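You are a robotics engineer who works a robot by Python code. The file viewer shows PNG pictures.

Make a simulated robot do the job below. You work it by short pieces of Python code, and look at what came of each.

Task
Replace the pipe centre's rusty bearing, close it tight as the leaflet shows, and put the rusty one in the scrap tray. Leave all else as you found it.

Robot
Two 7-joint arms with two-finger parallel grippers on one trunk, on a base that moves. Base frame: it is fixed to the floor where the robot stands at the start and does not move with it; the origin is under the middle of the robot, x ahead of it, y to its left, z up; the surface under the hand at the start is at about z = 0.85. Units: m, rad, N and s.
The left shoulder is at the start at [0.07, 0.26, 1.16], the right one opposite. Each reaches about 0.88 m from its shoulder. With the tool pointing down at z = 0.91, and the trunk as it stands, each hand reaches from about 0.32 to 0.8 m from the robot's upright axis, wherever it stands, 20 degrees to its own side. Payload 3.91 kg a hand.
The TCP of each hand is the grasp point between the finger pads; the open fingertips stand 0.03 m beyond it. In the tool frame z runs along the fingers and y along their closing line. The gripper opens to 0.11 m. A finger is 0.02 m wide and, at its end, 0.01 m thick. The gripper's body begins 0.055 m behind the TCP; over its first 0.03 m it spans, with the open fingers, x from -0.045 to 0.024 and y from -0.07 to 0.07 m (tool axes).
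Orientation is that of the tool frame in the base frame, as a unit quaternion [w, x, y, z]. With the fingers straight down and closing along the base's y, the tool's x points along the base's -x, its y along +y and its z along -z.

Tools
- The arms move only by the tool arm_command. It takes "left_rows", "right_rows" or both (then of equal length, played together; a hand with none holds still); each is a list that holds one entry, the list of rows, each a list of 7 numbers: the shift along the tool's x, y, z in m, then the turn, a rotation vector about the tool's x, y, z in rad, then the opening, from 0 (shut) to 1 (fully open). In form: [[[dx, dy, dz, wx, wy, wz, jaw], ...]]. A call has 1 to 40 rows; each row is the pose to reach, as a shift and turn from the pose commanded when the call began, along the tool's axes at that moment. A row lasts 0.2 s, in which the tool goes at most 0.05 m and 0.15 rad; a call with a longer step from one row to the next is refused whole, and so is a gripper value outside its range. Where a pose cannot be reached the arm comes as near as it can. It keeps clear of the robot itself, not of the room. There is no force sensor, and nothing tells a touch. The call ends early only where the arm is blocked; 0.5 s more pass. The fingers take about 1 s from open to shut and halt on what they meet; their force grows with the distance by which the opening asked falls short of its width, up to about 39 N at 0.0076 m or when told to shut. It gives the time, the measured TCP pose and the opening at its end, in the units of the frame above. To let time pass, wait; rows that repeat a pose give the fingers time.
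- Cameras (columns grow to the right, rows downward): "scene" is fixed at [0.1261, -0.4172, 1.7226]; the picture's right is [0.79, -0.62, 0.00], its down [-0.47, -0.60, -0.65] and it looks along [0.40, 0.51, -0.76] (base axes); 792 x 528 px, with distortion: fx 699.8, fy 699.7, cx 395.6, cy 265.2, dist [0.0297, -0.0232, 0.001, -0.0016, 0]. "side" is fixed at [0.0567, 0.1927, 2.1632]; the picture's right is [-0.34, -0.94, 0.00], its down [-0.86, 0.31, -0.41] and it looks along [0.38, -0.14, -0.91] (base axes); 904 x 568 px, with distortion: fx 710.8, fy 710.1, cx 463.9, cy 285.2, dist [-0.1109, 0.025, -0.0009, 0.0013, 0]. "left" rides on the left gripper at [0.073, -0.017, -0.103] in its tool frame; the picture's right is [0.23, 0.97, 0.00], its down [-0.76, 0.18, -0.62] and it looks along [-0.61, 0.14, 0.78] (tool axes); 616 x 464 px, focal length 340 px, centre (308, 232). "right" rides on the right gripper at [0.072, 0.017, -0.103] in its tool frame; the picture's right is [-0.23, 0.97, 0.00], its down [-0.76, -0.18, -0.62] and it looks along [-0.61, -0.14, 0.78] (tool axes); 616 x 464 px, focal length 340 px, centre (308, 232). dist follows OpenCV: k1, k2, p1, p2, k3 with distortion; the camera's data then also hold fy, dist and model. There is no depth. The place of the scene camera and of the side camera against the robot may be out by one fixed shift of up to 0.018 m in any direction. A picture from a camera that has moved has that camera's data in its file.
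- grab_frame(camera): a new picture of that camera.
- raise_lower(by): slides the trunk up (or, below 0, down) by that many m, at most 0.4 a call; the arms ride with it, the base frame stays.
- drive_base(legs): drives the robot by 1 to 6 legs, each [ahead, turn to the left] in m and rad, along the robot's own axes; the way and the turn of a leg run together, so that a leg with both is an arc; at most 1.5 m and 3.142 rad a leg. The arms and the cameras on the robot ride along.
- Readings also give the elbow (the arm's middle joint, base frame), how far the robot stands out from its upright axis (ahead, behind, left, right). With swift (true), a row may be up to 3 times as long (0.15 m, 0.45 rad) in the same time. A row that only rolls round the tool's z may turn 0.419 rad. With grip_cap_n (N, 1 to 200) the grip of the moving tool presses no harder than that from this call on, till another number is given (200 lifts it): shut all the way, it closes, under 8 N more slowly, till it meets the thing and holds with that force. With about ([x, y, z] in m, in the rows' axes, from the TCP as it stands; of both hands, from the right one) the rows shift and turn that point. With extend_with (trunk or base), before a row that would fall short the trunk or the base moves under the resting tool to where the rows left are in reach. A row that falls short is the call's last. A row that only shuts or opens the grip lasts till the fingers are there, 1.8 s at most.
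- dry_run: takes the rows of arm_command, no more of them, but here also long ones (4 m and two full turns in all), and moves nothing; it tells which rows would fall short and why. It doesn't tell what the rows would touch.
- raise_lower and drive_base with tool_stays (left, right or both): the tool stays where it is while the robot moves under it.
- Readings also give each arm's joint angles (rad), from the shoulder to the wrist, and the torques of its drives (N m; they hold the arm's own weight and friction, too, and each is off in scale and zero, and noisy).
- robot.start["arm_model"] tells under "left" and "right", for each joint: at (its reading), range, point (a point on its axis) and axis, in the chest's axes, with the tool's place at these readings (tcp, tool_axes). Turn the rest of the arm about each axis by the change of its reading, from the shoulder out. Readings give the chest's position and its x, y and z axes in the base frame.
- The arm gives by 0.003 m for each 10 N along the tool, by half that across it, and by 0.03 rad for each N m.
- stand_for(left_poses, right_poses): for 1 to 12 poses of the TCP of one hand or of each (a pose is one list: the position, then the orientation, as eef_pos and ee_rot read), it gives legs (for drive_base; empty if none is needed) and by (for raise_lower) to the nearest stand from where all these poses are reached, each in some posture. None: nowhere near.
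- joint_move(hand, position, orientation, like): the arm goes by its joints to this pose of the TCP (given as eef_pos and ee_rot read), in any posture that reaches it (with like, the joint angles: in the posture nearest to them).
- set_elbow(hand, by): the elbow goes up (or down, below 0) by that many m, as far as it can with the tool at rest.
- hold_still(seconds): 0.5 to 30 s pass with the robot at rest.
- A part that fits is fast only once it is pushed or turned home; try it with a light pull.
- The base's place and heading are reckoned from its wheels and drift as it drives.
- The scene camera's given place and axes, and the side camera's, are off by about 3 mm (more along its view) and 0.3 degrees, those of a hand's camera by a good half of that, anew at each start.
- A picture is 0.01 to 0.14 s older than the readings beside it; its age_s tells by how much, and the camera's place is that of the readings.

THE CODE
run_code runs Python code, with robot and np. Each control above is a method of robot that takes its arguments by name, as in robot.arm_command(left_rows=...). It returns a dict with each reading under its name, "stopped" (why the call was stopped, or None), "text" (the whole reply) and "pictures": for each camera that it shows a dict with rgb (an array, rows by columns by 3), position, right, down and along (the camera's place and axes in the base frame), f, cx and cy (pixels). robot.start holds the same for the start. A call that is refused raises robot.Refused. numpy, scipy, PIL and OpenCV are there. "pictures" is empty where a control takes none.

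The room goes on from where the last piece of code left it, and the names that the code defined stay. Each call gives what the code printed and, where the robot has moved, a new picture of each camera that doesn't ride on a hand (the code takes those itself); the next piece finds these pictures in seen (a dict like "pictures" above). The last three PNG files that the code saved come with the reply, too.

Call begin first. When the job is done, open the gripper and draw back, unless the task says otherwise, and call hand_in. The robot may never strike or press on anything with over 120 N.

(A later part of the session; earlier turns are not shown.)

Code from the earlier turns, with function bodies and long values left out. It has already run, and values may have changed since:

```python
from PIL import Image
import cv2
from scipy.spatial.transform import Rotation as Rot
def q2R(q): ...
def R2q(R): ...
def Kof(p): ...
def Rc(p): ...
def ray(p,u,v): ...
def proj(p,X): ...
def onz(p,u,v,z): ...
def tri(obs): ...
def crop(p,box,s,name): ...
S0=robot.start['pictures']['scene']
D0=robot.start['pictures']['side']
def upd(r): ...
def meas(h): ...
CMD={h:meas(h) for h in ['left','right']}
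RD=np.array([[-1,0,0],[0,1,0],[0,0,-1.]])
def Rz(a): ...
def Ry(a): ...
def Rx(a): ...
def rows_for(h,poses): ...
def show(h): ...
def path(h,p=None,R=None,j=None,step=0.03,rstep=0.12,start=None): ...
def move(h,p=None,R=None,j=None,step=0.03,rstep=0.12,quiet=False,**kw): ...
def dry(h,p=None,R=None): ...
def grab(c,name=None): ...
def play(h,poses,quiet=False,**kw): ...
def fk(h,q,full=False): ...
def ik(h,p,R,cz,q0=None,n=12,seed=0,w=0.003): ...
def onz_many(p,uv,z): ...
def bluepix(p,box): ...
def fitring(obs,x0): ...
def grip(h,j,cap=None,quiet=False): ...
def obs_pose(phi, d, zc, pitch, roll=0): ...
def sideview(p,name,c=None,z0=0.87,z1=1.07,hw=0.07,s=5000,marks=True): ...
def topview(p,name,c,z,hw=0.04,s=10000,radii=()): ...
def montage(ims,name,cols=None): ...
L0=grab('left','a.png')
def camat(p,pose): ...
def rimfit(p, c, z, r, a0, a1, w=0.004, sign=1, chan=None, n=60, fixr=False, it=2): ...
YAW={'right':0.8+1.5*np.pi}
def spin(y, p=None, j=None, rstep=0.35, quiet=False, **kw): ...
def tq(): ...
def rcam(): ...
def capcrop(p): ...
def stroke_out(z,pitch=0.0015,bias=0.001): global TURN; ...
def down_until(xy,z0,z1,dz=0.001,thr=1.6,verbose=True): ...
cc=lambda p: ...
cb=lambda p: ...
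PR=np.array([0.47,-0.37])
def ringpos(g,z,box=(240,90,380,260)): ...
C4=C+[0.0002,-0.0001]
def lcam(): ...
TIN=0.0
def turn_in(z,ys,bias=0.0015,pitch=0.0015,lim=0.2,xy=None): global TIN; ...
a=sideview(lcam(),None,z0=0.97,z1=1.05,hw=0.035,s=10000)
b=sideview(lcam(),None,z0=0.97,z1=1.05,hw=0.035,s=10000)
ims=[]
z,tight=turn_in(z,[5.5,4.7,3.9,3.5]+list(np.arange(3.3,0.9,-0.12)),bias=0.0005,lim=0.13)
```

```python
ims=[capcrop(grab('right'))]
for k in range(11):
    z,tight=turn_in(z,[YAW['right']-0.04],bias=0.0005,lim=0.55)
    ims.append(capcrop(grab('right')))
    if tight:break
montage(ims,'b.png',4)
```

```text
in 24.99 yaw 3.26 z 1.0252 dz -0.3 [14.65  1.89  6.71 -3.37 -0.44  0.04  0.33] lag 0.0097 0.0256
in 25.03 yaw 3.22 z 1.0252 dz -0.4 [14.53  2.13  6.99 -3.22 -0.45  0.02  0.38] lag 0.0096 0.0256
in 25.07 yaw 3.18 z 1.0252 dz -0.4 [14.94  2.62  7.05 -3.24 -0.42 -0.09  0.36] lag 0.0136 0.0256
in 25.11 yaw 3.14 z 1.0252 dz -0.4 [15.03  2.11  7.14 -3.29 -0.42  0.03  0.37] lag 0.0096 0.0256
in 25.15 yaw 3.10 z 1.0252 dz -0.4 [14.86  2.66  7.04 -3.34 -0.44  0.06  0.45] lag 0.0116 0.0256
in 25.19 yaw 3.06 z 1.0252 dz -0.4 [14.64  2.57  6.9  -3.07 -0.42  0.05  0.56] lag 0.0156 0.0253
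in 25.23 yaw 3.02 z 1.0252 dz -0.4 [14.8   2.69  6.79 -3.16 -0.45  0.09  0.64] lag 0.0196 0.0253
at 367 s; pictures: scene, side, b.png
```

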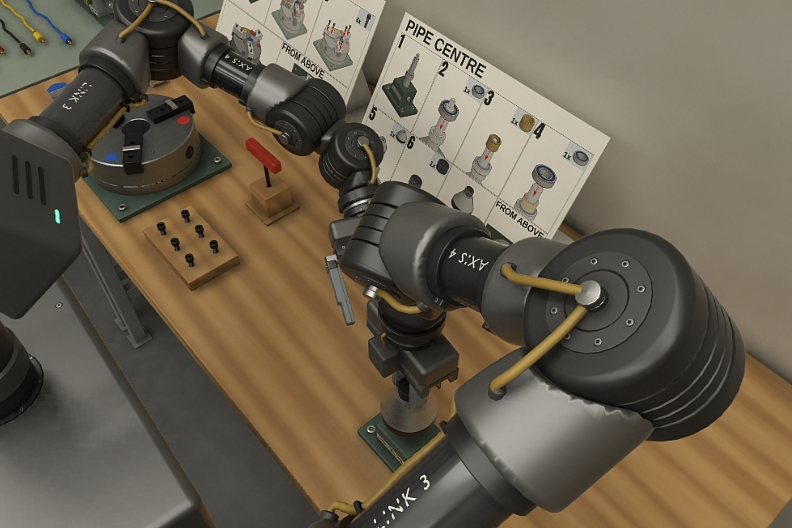

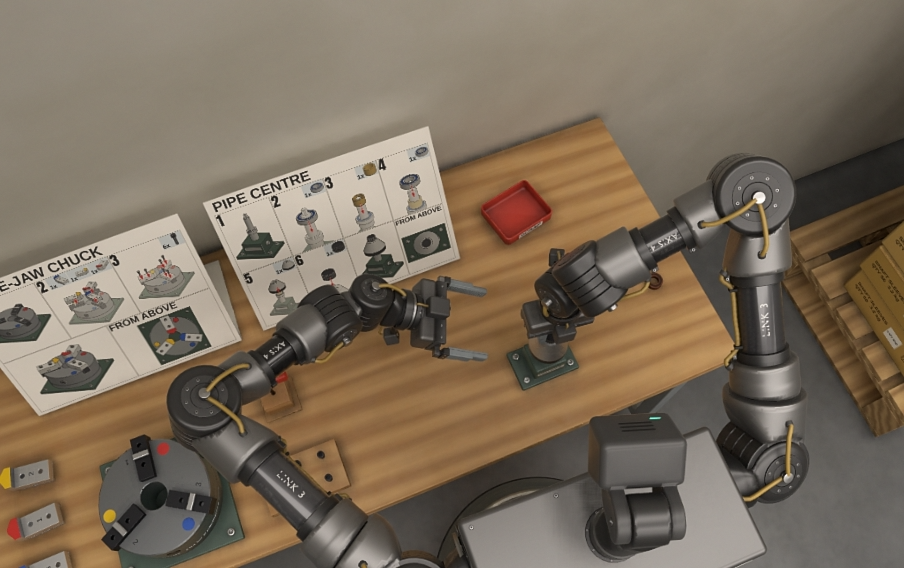

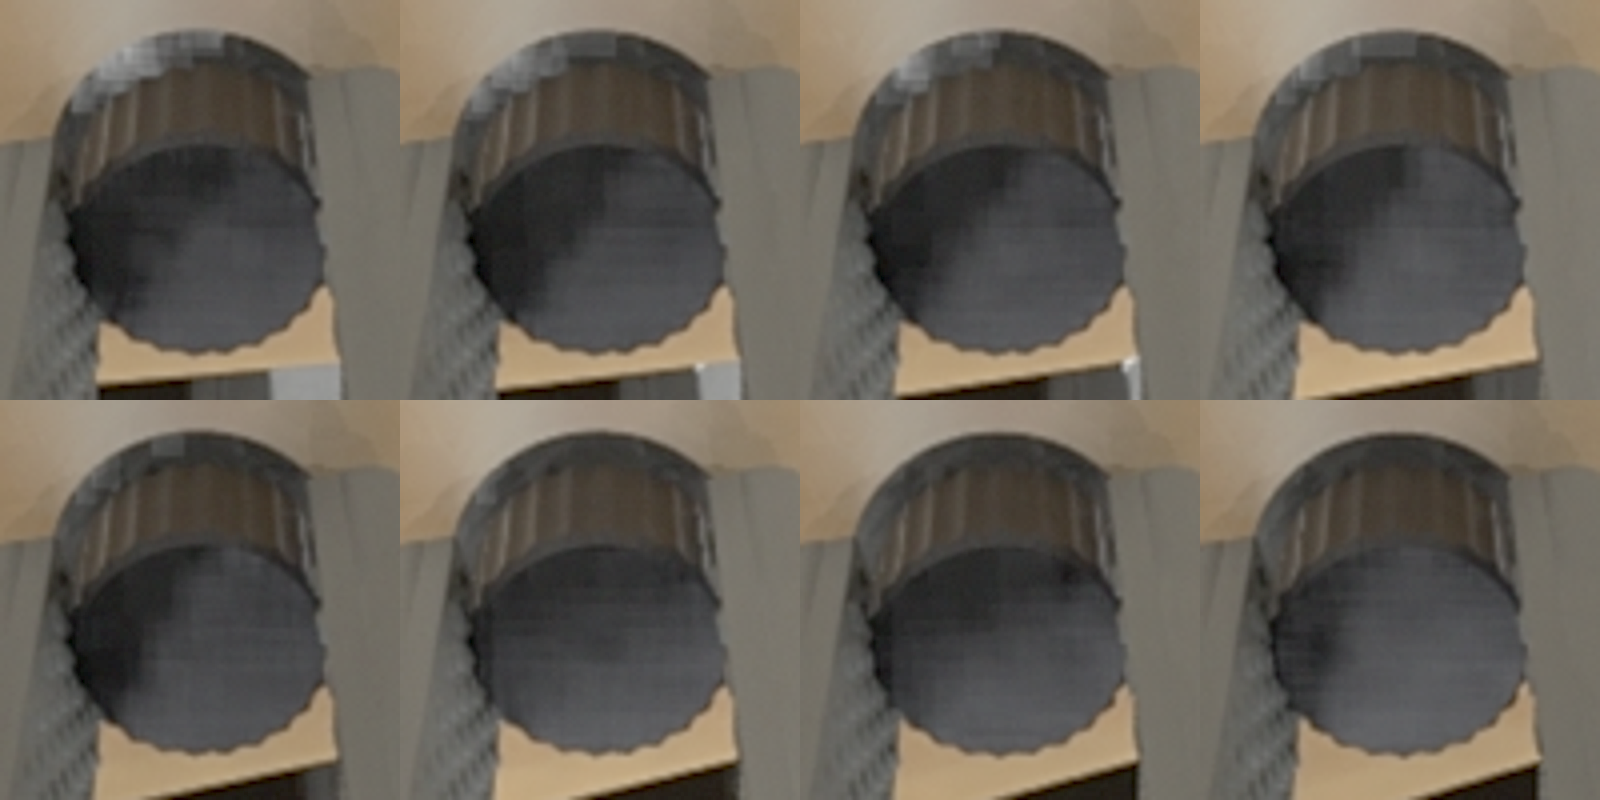

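```python
def knurl_phase(I):
    a=np.array(I).astype(float).mean(2)
    xs=np.arange(110,300);ys=[]
    for x in xs:
        col=cv2.GaussianBlur(a[300:365,x:x+1],(1,5),0)[:,0];g=np.gradient(col);w=np.clip(g,0,None)**3;ys.append((w*np.arange(300,365)).sum()/w.sum())
    ys=np.array(ys);th=np.arcsin((xs-200)/126.)
    A=np.c_[np.ones_like(th),th,th**2,th**3,th**4,np.cos(24*th),np.sin(24*th)]
    c=np.linalg.lstsq(A,ys,rcond=None)[0];return round(np.arctan2(c[6],c[5])/24,4),round(np.hypot(c[5],c[6]),2)
for I in ims:print(knurl_phase(I))
for k in range(2):
    z,tight=turn_in(z,[YAW['right']-0.03],bias=0.0005,lim=0.75)
    print(knurl_phase(capcrop(grab('right'))))
    if tight:break
```

```text
(np.float64(-0.0478), np.float64(1.92))
(np.float64(-0.049), np.float64(1.96))
(np.float64(-0.0464), np.float64(1.99))
(np.float64(-0.0464), np.float64(1.99))
(np.float64(-0.0462), np.float64(2.07))
(np.float64(-0.0418), np.float64(2.08))
(np.float64(-0.0016), np.float64(1.94))
(np.float64(0.0331), np.float64(2.05))
in 25.26 yaw 2.99 z 1.0252 dz -0.4 [15.21  2.28  7.06 -3.48 -0.47  0.05  0.47] lag 0.0175 0.0254
(np.float64(0.0654), np.float64(1.9))
in 25.29 yaw 2.96 z 1.0252 dz -0.4 [14.97  2.71  7.26 -3.24 -0.23  0.05  0.42] lag 0.0113 0.0258
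(np.float64(0.1033), np.float64(2.3))
at 368 s; pictures: scene, side
```

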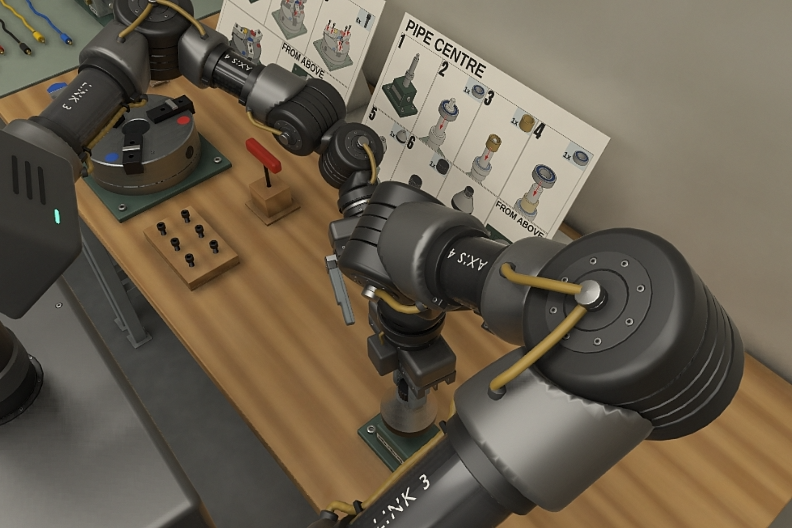

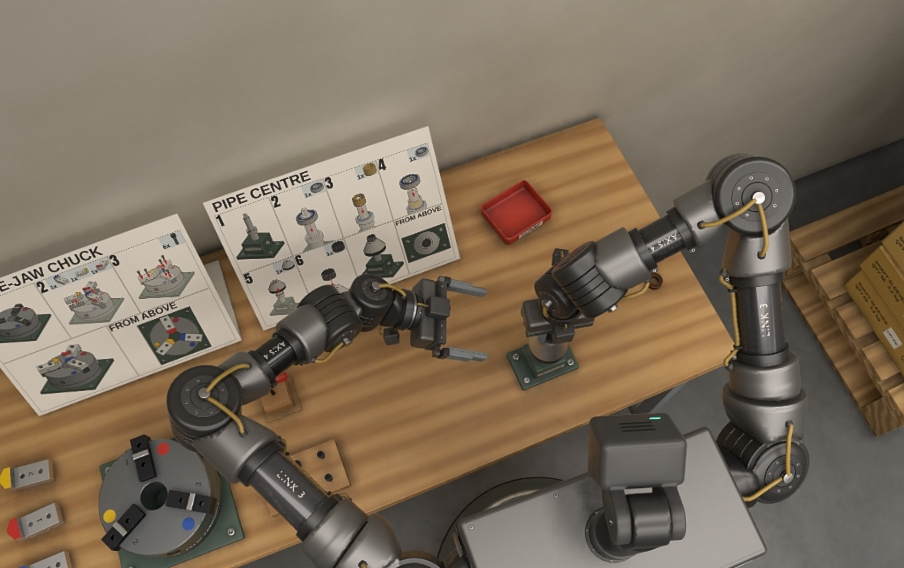

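```python
r=grip('right',0.5)
r=move('right',[*C4,1.07],step=0.015)
r=spin(1.2)
montage([sideview(L0,None,z0=0.92,z1=1.02,hw=0.045,s=8000),sideview(lcam(),None,z0=0.92,z1=1.02,hw=0.045,s=8000)],'a.png')
r=move('right',[*PR,1.06]);r=move('right',[*PR,0.92]);r=move('right',[*PR,0.8815],step=0.01)
g0=grab('right');r=grip('right',0,cap=25)
r=move('right',[*PR,0.96],step=0.02);g1=grab('right')
montage([cb(g0),cb(g1)],'b.png')
```

```text
right t 369.0 pos [ 0.393  -0.0904  1.0247] err [0.9    0.7    0.0375] roterr [-0.004   0.0004  0.0034] w 0.0548 q [ 2.238  0.213 -1.932  2.194 -1.023  0.412  0.579] stop None
right t 370.3 pos [ 0.3923 -0.0888  1.0693] err [ 0.2  2.3 -0.7] roterr [-0.004   0.0004  0.0034] w 0.0548 q [ 2.335  0.234 -1.897  2.157 -1.037  0.545  0.55 ] stop None
right t 371.9 pos [ 0.394  -0.0899  1.0689] err [ 1.9  1.2 -1.1] roterr [ 0.      0.     -0.0018] w 0.0548 q [ 2.278  0.251 -1.822  2.155 -1.122  0.531  2.307] stop None
right t 374.4 pos [ 0.4716 -0.3674  1.0609] err [1.6 2.6 0.9] roterr [ 0.0028 -0.0005  0.001 ] w 0.0548 q [ 2.361  0.806 -2.204  1.939 -1.365  0.476  1.379] stop None
right t 376.0 pos [ 0.4703 -0.3693  0.9199] err [ 0.3  0.7 -0.1] roterr [ 0.      0.     -0.0018] w 0.0548 q [ 2.044  0.85  -2.225  1.986 -1.187  0.166  1.435] stop None
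right t 377.3 pos [ 0.4705 -0.3684  0.8802] err [ 0.5  1.6 -1.3] roterr [0.    0.    0.001] w 0.0548 q [ 1.937  0.853 -2.204  1.963 -1.157  0.089  1.421] stop None
right t 378.9 pos [ 0.4712 -0.3698  0.8801] err [ 1.2  0.2 -1.4] roterr [ 0.      0.     -0.0018] w 0.0338 q [ 1.936  0.853 -2.204  1.96  -1.157  0.089  1.417] stop None
right t 380.2 pos [ 0.4701 -0.3696  0.9599] err [ 0.1  0.4 -0.1] roterr [ 0.      0.     -0.0018] w 0.0338 q [ 2.096  0.866 -2.136  1.993 -1.297  0.241  1.433] stop None
at 380 s; pictures: scene, side, a.png, b.png
```

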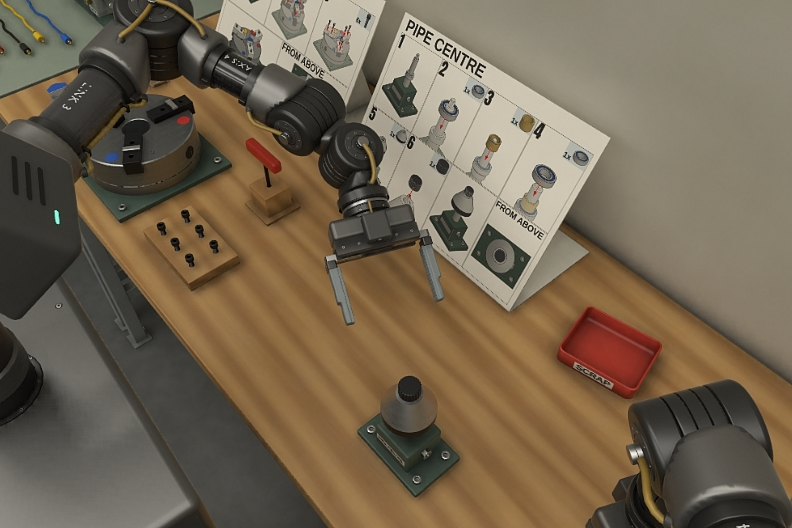

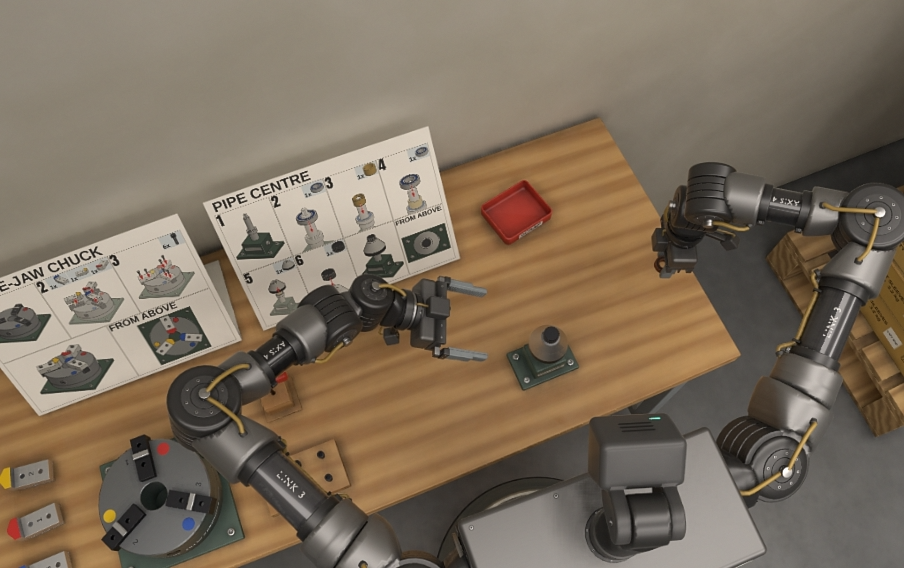

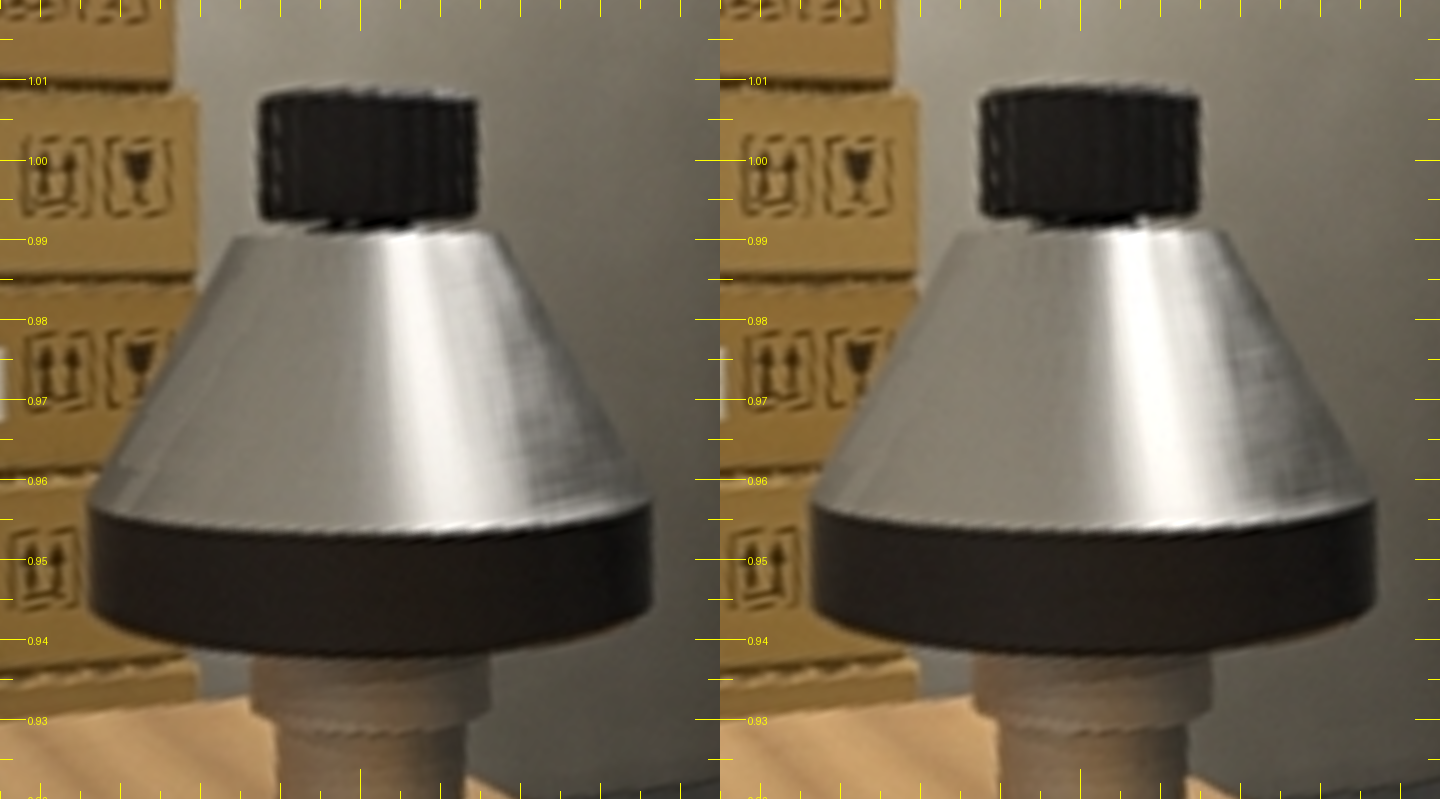

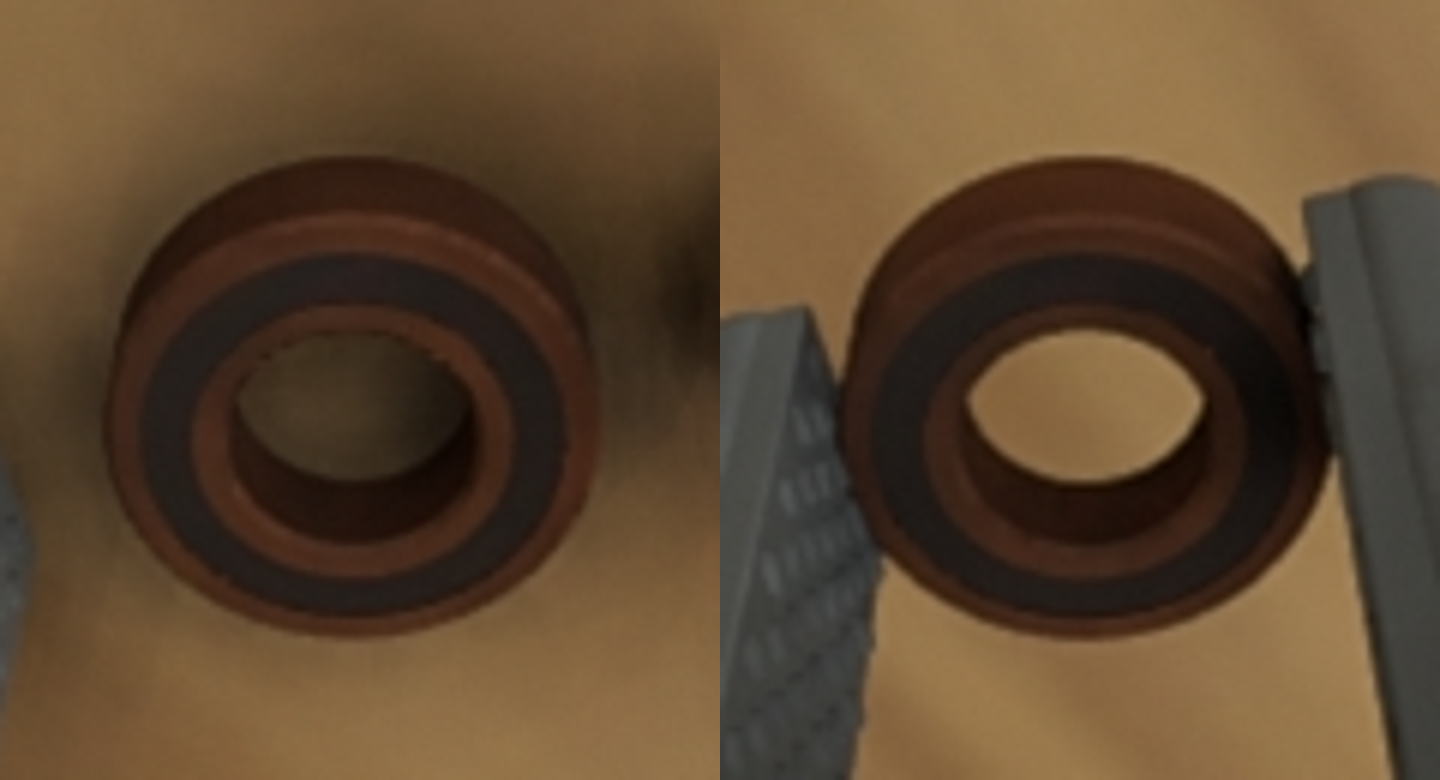

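```python
r=move('left',CMD['left'][0]+[0.01,0.08,0.14])
r=move('left',[0.48,0.25,1.2],Rz(-0.9)@RD)
cs=[tri([(S0,*a),(D0,*b)])[0] for a,b in [((589,307),(525,180)),((662,345),(552,211)),((630,393),(509,241)),((558,353),(481,208))]]
print(np.array(cs),np.mean(cs,0))
r=move('right',[0.63,-0.2,0.98],Rz(0.3)@RD);YAW['right']=0.3
g=grab('right','a.png');TG=g
dry('right',[0.705,-0.16,0.95]);dry('right',[0.705,-0.16,0.886])
```

```text
left t 381.9 pos [0.4733 0.1161 1.1484] err [2.4133 0.2775 0.1175] roterr [-0.0001 -0.0008 -0.0004] w 0.1101 q [ 2.014  0.799 -1.895  1.852 -0.316  0.925  1.429] stop None
left t 384.9 pos [0.4803 0.2486 1.201 ] err [ 0.3 -1.4  1. ] roterr [ 0.0001 -0.0045  0.0085] w 0.1101 q [ 2.632  0.419 -2.279  1.752 -1.26   0.883  1.805] stop None
[[ 0.6682 -0.1546  1.0294]
 [ 0.6791 -0.2225  0.9646]
 [ 0.7727 -0.1837  0.6923]
 [ 0.7356 -0.1031  0.8194]] [ 0.7139 -0.166   0.8764]
right t 387.0 pos [ 0.6309 -0.1992  0.9779] err [ 0.9  0.8 -2.1] roterr [-0.0034 -0.0046 -0.0009] w 0.0338 q [ 1.937  0.234 -2.091  1.206 -1.297  0.48   2.213] stop None
right hand would fall short: row 1 (row 1: joint 3 at its end (1 is at the shoulder); short by 0.004 m and 0.0 rad; another posture of the arm reaches the last pose; with extend_with the robot looks for a place from which the rows are in reach)
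every row is in reach
at 387 s; pictures: scene, side, a.png
```

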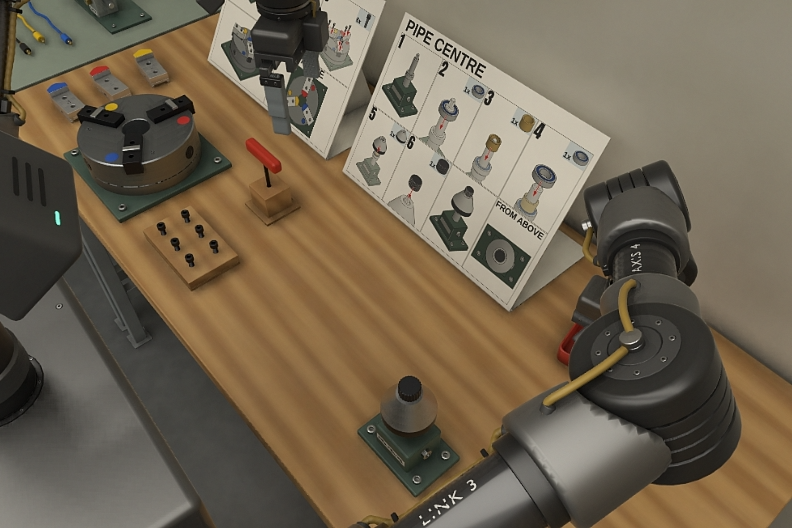

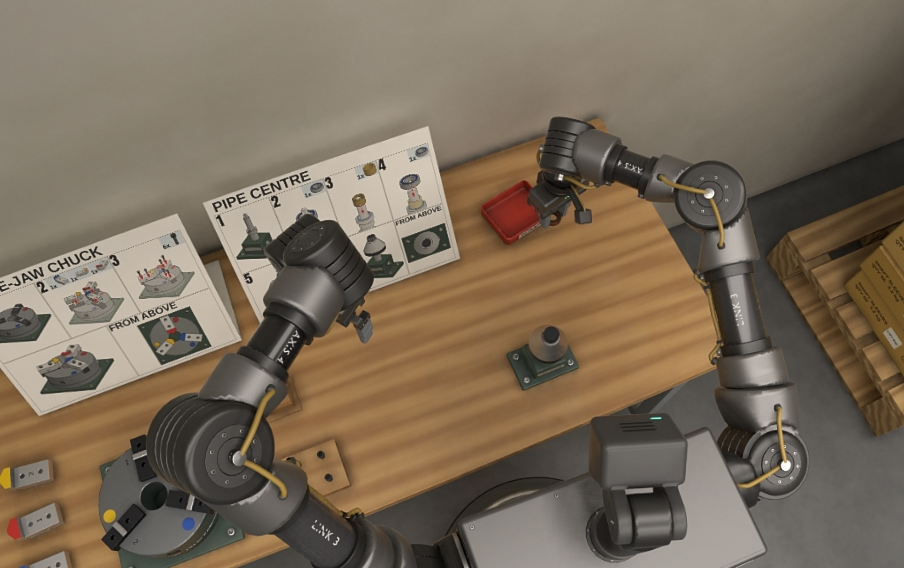

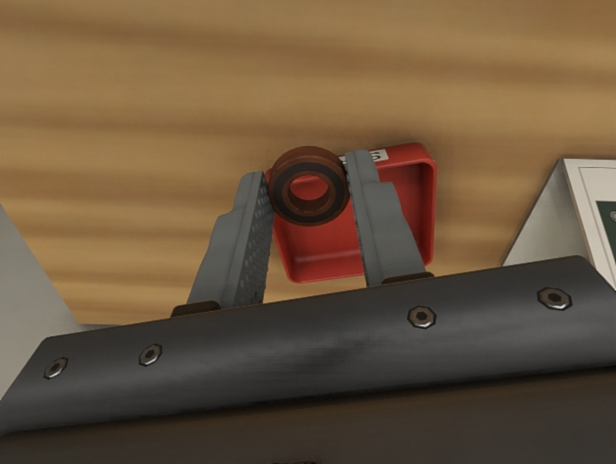

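```python
cs=[tri([(S0,*a),(D0,*b)])[0] for a,b in [((589,307),(481,208)),((662,345),(525,180)),((630,393),(552,211)),((558,353),(509,241))]]
print(np.array(cs),np.mean(cs,0))
for uv in [(436,160),(290,282),(432,268)]:print(onz(TG,*uv,0.876))
print('leaflet corner',onz(TG,563,159,0.85))
```

```text
[[ 0.7474 -0.0984  0.8812]
 [ 0.7778 -0.2095  0.8827]
 [ 0.6849 -0.2324  0.8818]
 [ 0.6554 -0.125   0.8767]] [ 0.7164 -0.1663  0.8806]
[ 0.6534 -0.1117  0.876 ]
[ 0.7768 -0.2033  0.876 ]
[ 0.7512 -0.0848  0.876 ]
leaflet corner [ 0.6583 -0.0068  0.85  ]
at 387 s; pictures: none, as the robot has not moved
```

```python
PT=np.array([0.703,-0.162])
dry('right',[*PT,0.925])
r=move('right',[*PT,0.925],step=0.02)
grab('right','a.png')
if not r['stopped']:
    r=move('right',[*PT,0.893],step=0.01)
    print(down_until(PT,0.890,0.880,thr=1.8))
    grab('right','b.png')
```

```text
every row is in reach
right t 388.6 pos [ 0.7052 -0.1614  0.9245] err [ 2.2  0.6 -0.5] roterr [-0.0034 -0.0046 -0.0009] w 0.0338 q [ 1.723 -0.147 -2.559  0.475 -1.127  0.944  2.039] stop None
right t 389.8 pos [ 0.7056 -0.1618  0.894 ] err [2.6 0.2 1. ] roterr [-0.0056 -0.0029 -0.0009] w 0.0338 q [ 1.665 -0.145 -2.546  0.454 -1.1    0.904  2.051] stop None
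zc 0.8890 err [2.4 1.7 0. ] [25.34  0.56  3.09 -5.66 -0.26  0.04  0.06]
zc 0.8880 err [ 1.9  1.  -0.6] [24.55  0.3   2.71 -5.27 -0.21  0.14  0.07]
zc 0.8870 err [0.7 1.5 0.9] [25.08  0.87  2.81 -4.79 -0.3   0.06  0.06]
zc 0.8860 err [0.7 1.3 1.9] [24.49 -0.09  2.42 -5.38 -0.25  0.15  0.1 ]
zc 0.8850 err [ 0.5  1.5 -0.2] [25.24  0.68  3.16 -5.32 -0.32 -0.05  0.04]
zc 0.8840 err [0.9 1.6 0.5] [23.82  0.18  2.78 -5.2  -0.09  0.06  0.07]
zc 0.8830 err [0.8 1.6 1.4] [21.22 -0.29  3.26 -3.   -0.23  0.4   0.  ]
(0.883, True)
at 394 s; pictures: scene, side, a.png, b.png
```

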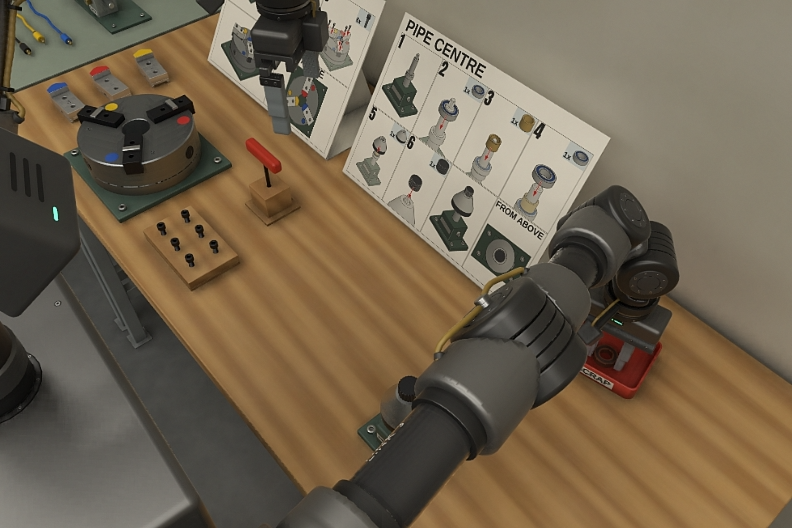

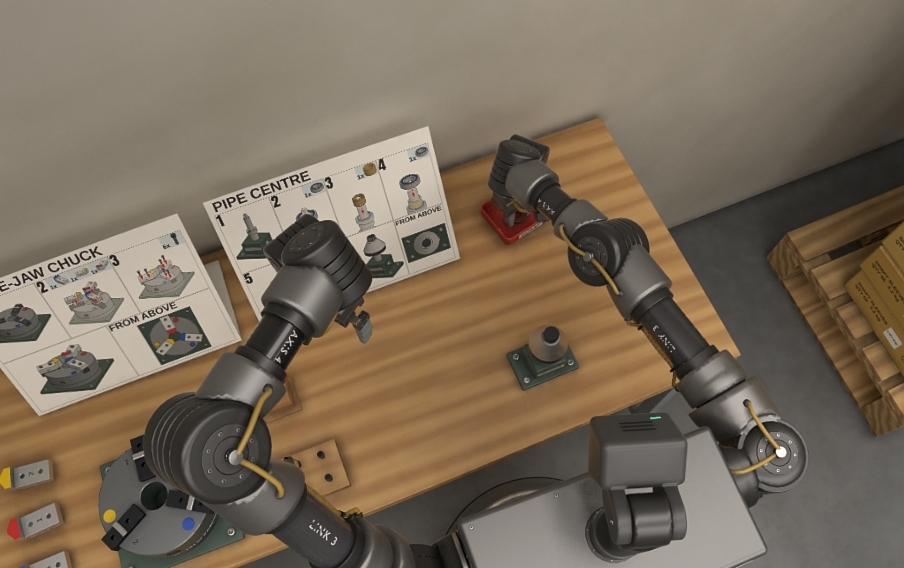

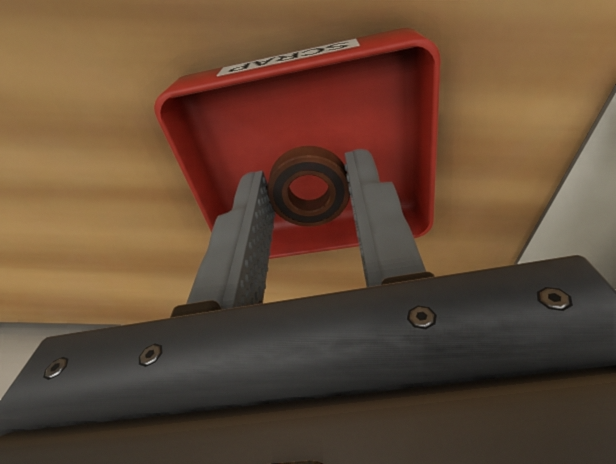

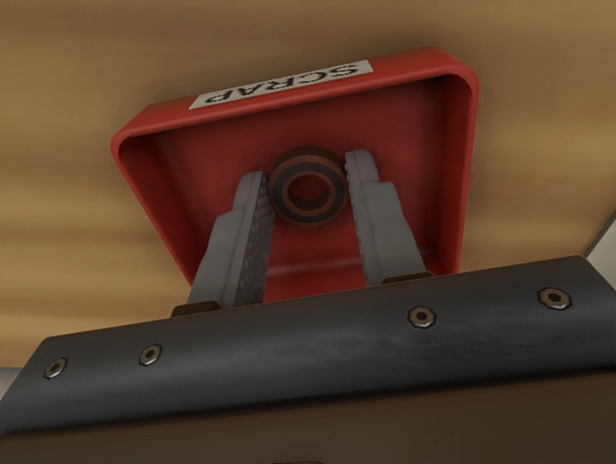

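```python
r=move('right',[*PT,0.884],quiet=True)
r=grip('right',0.45)
r=move('right',[*PT,0.925],step=0.012)
r=move('right',[0.65,-0.19,0.98],step=0.02)
grab('right','a.png')
r=move('right',[0.54,-0.35,1.10],j=1.0)
r=upd(robot.hold_still(seconds=1.5))
s=grab('scene');d=grab('side')
montage([Image.fromarray(x['rgb']).crop((330,270,690,510)).resize((900,600),Image.BICUBIC) for x in [S0,s]],'b.png',1)
df=np.abs(d['rgb'].astype(int)-D0['rgb'].astype(int)).max(2)
Image.fromarray(np.clip(df*4,0,255).astype(np.uint8)).save('c.png')
```

```text
right t 394.8 pos [ 0.7055 -0.1616  0.8852] err [2.5 0.4 1.2] roterr [-0.0014 -0.0043 -0.0009] w 0.0494 q [ 1.646 -0.148 -2.553  0.442 -1.082  0.904  2.059] stop None
right t 396.0 pos [ 0.7034 -0.16    0.9244] err [ 0.4  2.  -0.6] roterr [-0.0034 -0.0046 -0.0009] w 0.0494 q [ 1.723 -0.147 -2.555  0.475 -1.131  0.942  2.037] stop None
right t 397.5 pos [ 0.6513 -0.1903  0.9811] err [ 1.3 -0.3  1.1] roterr [-0.0053 -0.0049 -0.0009] w 0.0494 q [ 1.925  0.154 -2.15   1.052 -1.286  0.553  2.145] stop None
right t 399.7 pos [ 0.5404 -0.3488  1.0995] err [ 0.4  1.2 -0.5] roterr [-0.002  -0.0003  0.001 ] w 0.1097 q [ 2.361  0.581 -2.297  1.597 -1.332  0.632  2.119] stop None
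at 401 s; pictures: scene, side, a.png, b.png, c.png
```

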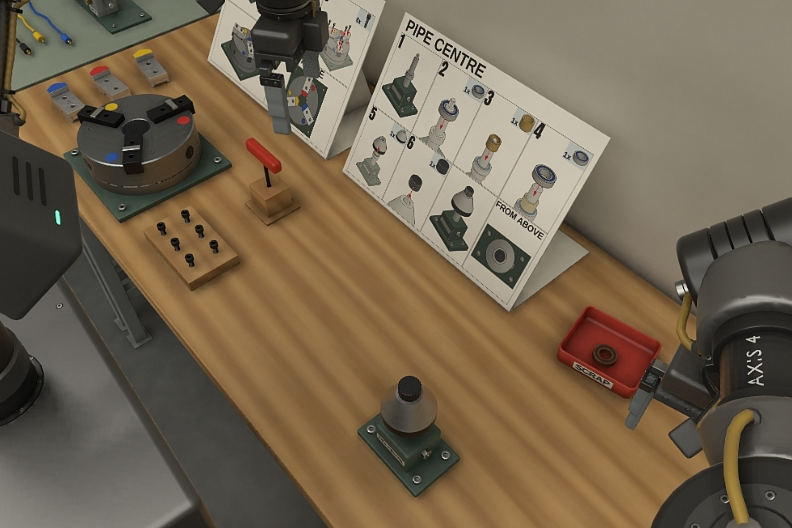

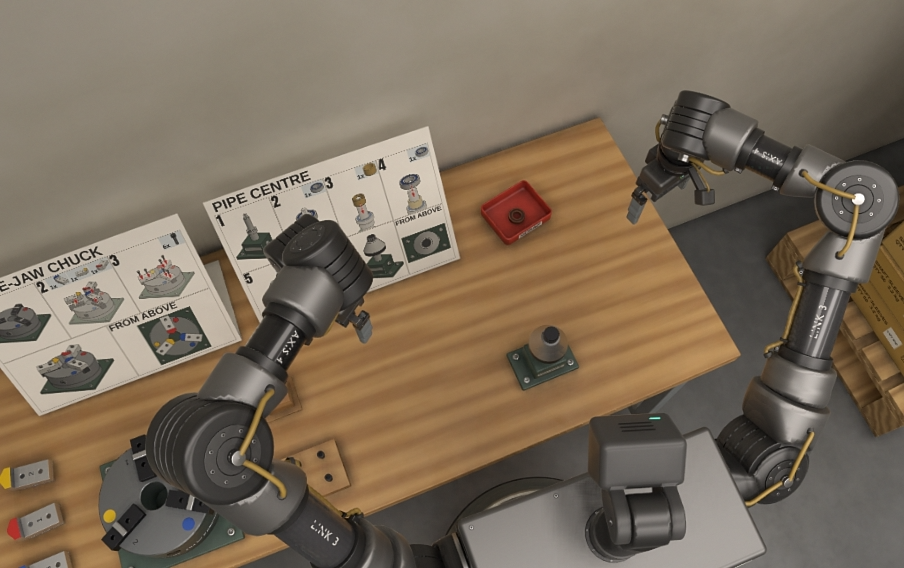

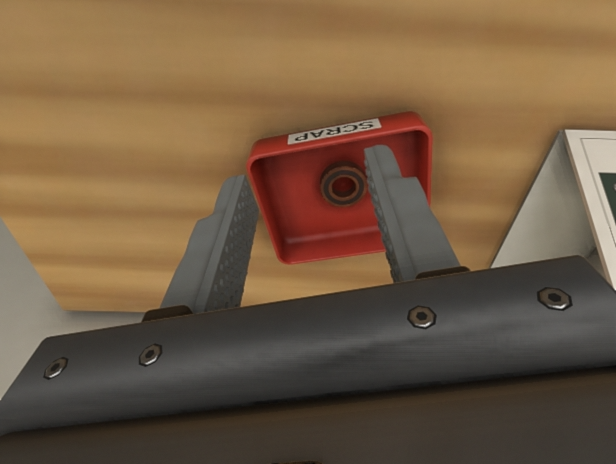

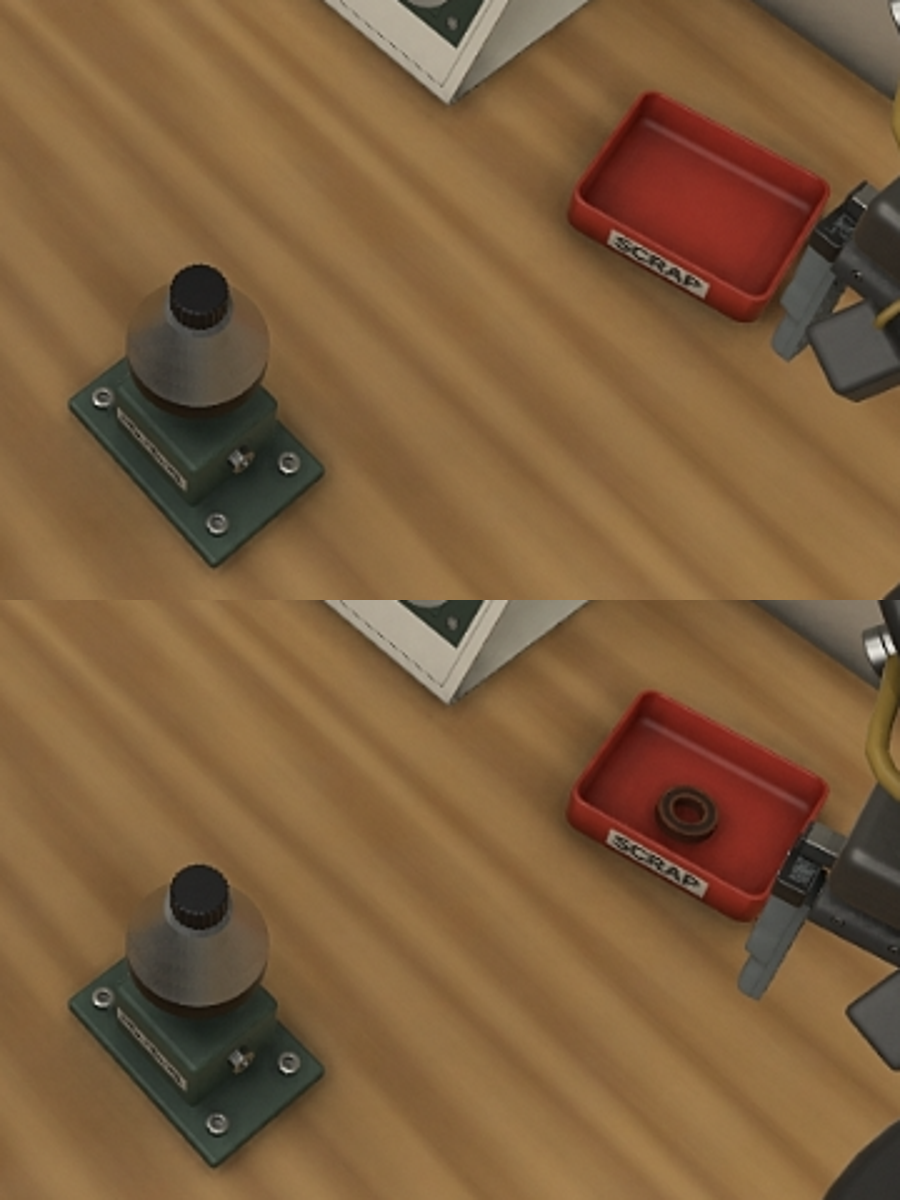

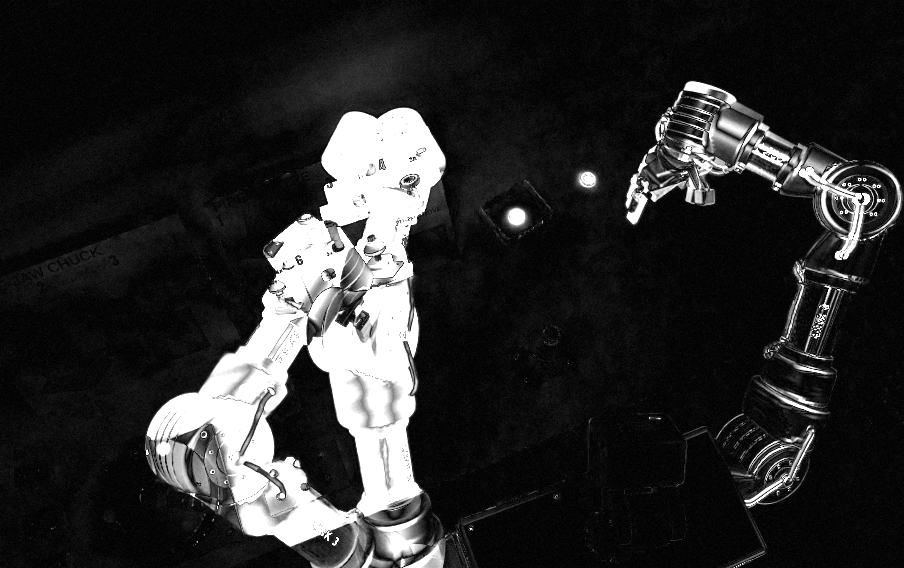

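Request:
hand_in()

```text
Handed in.
```

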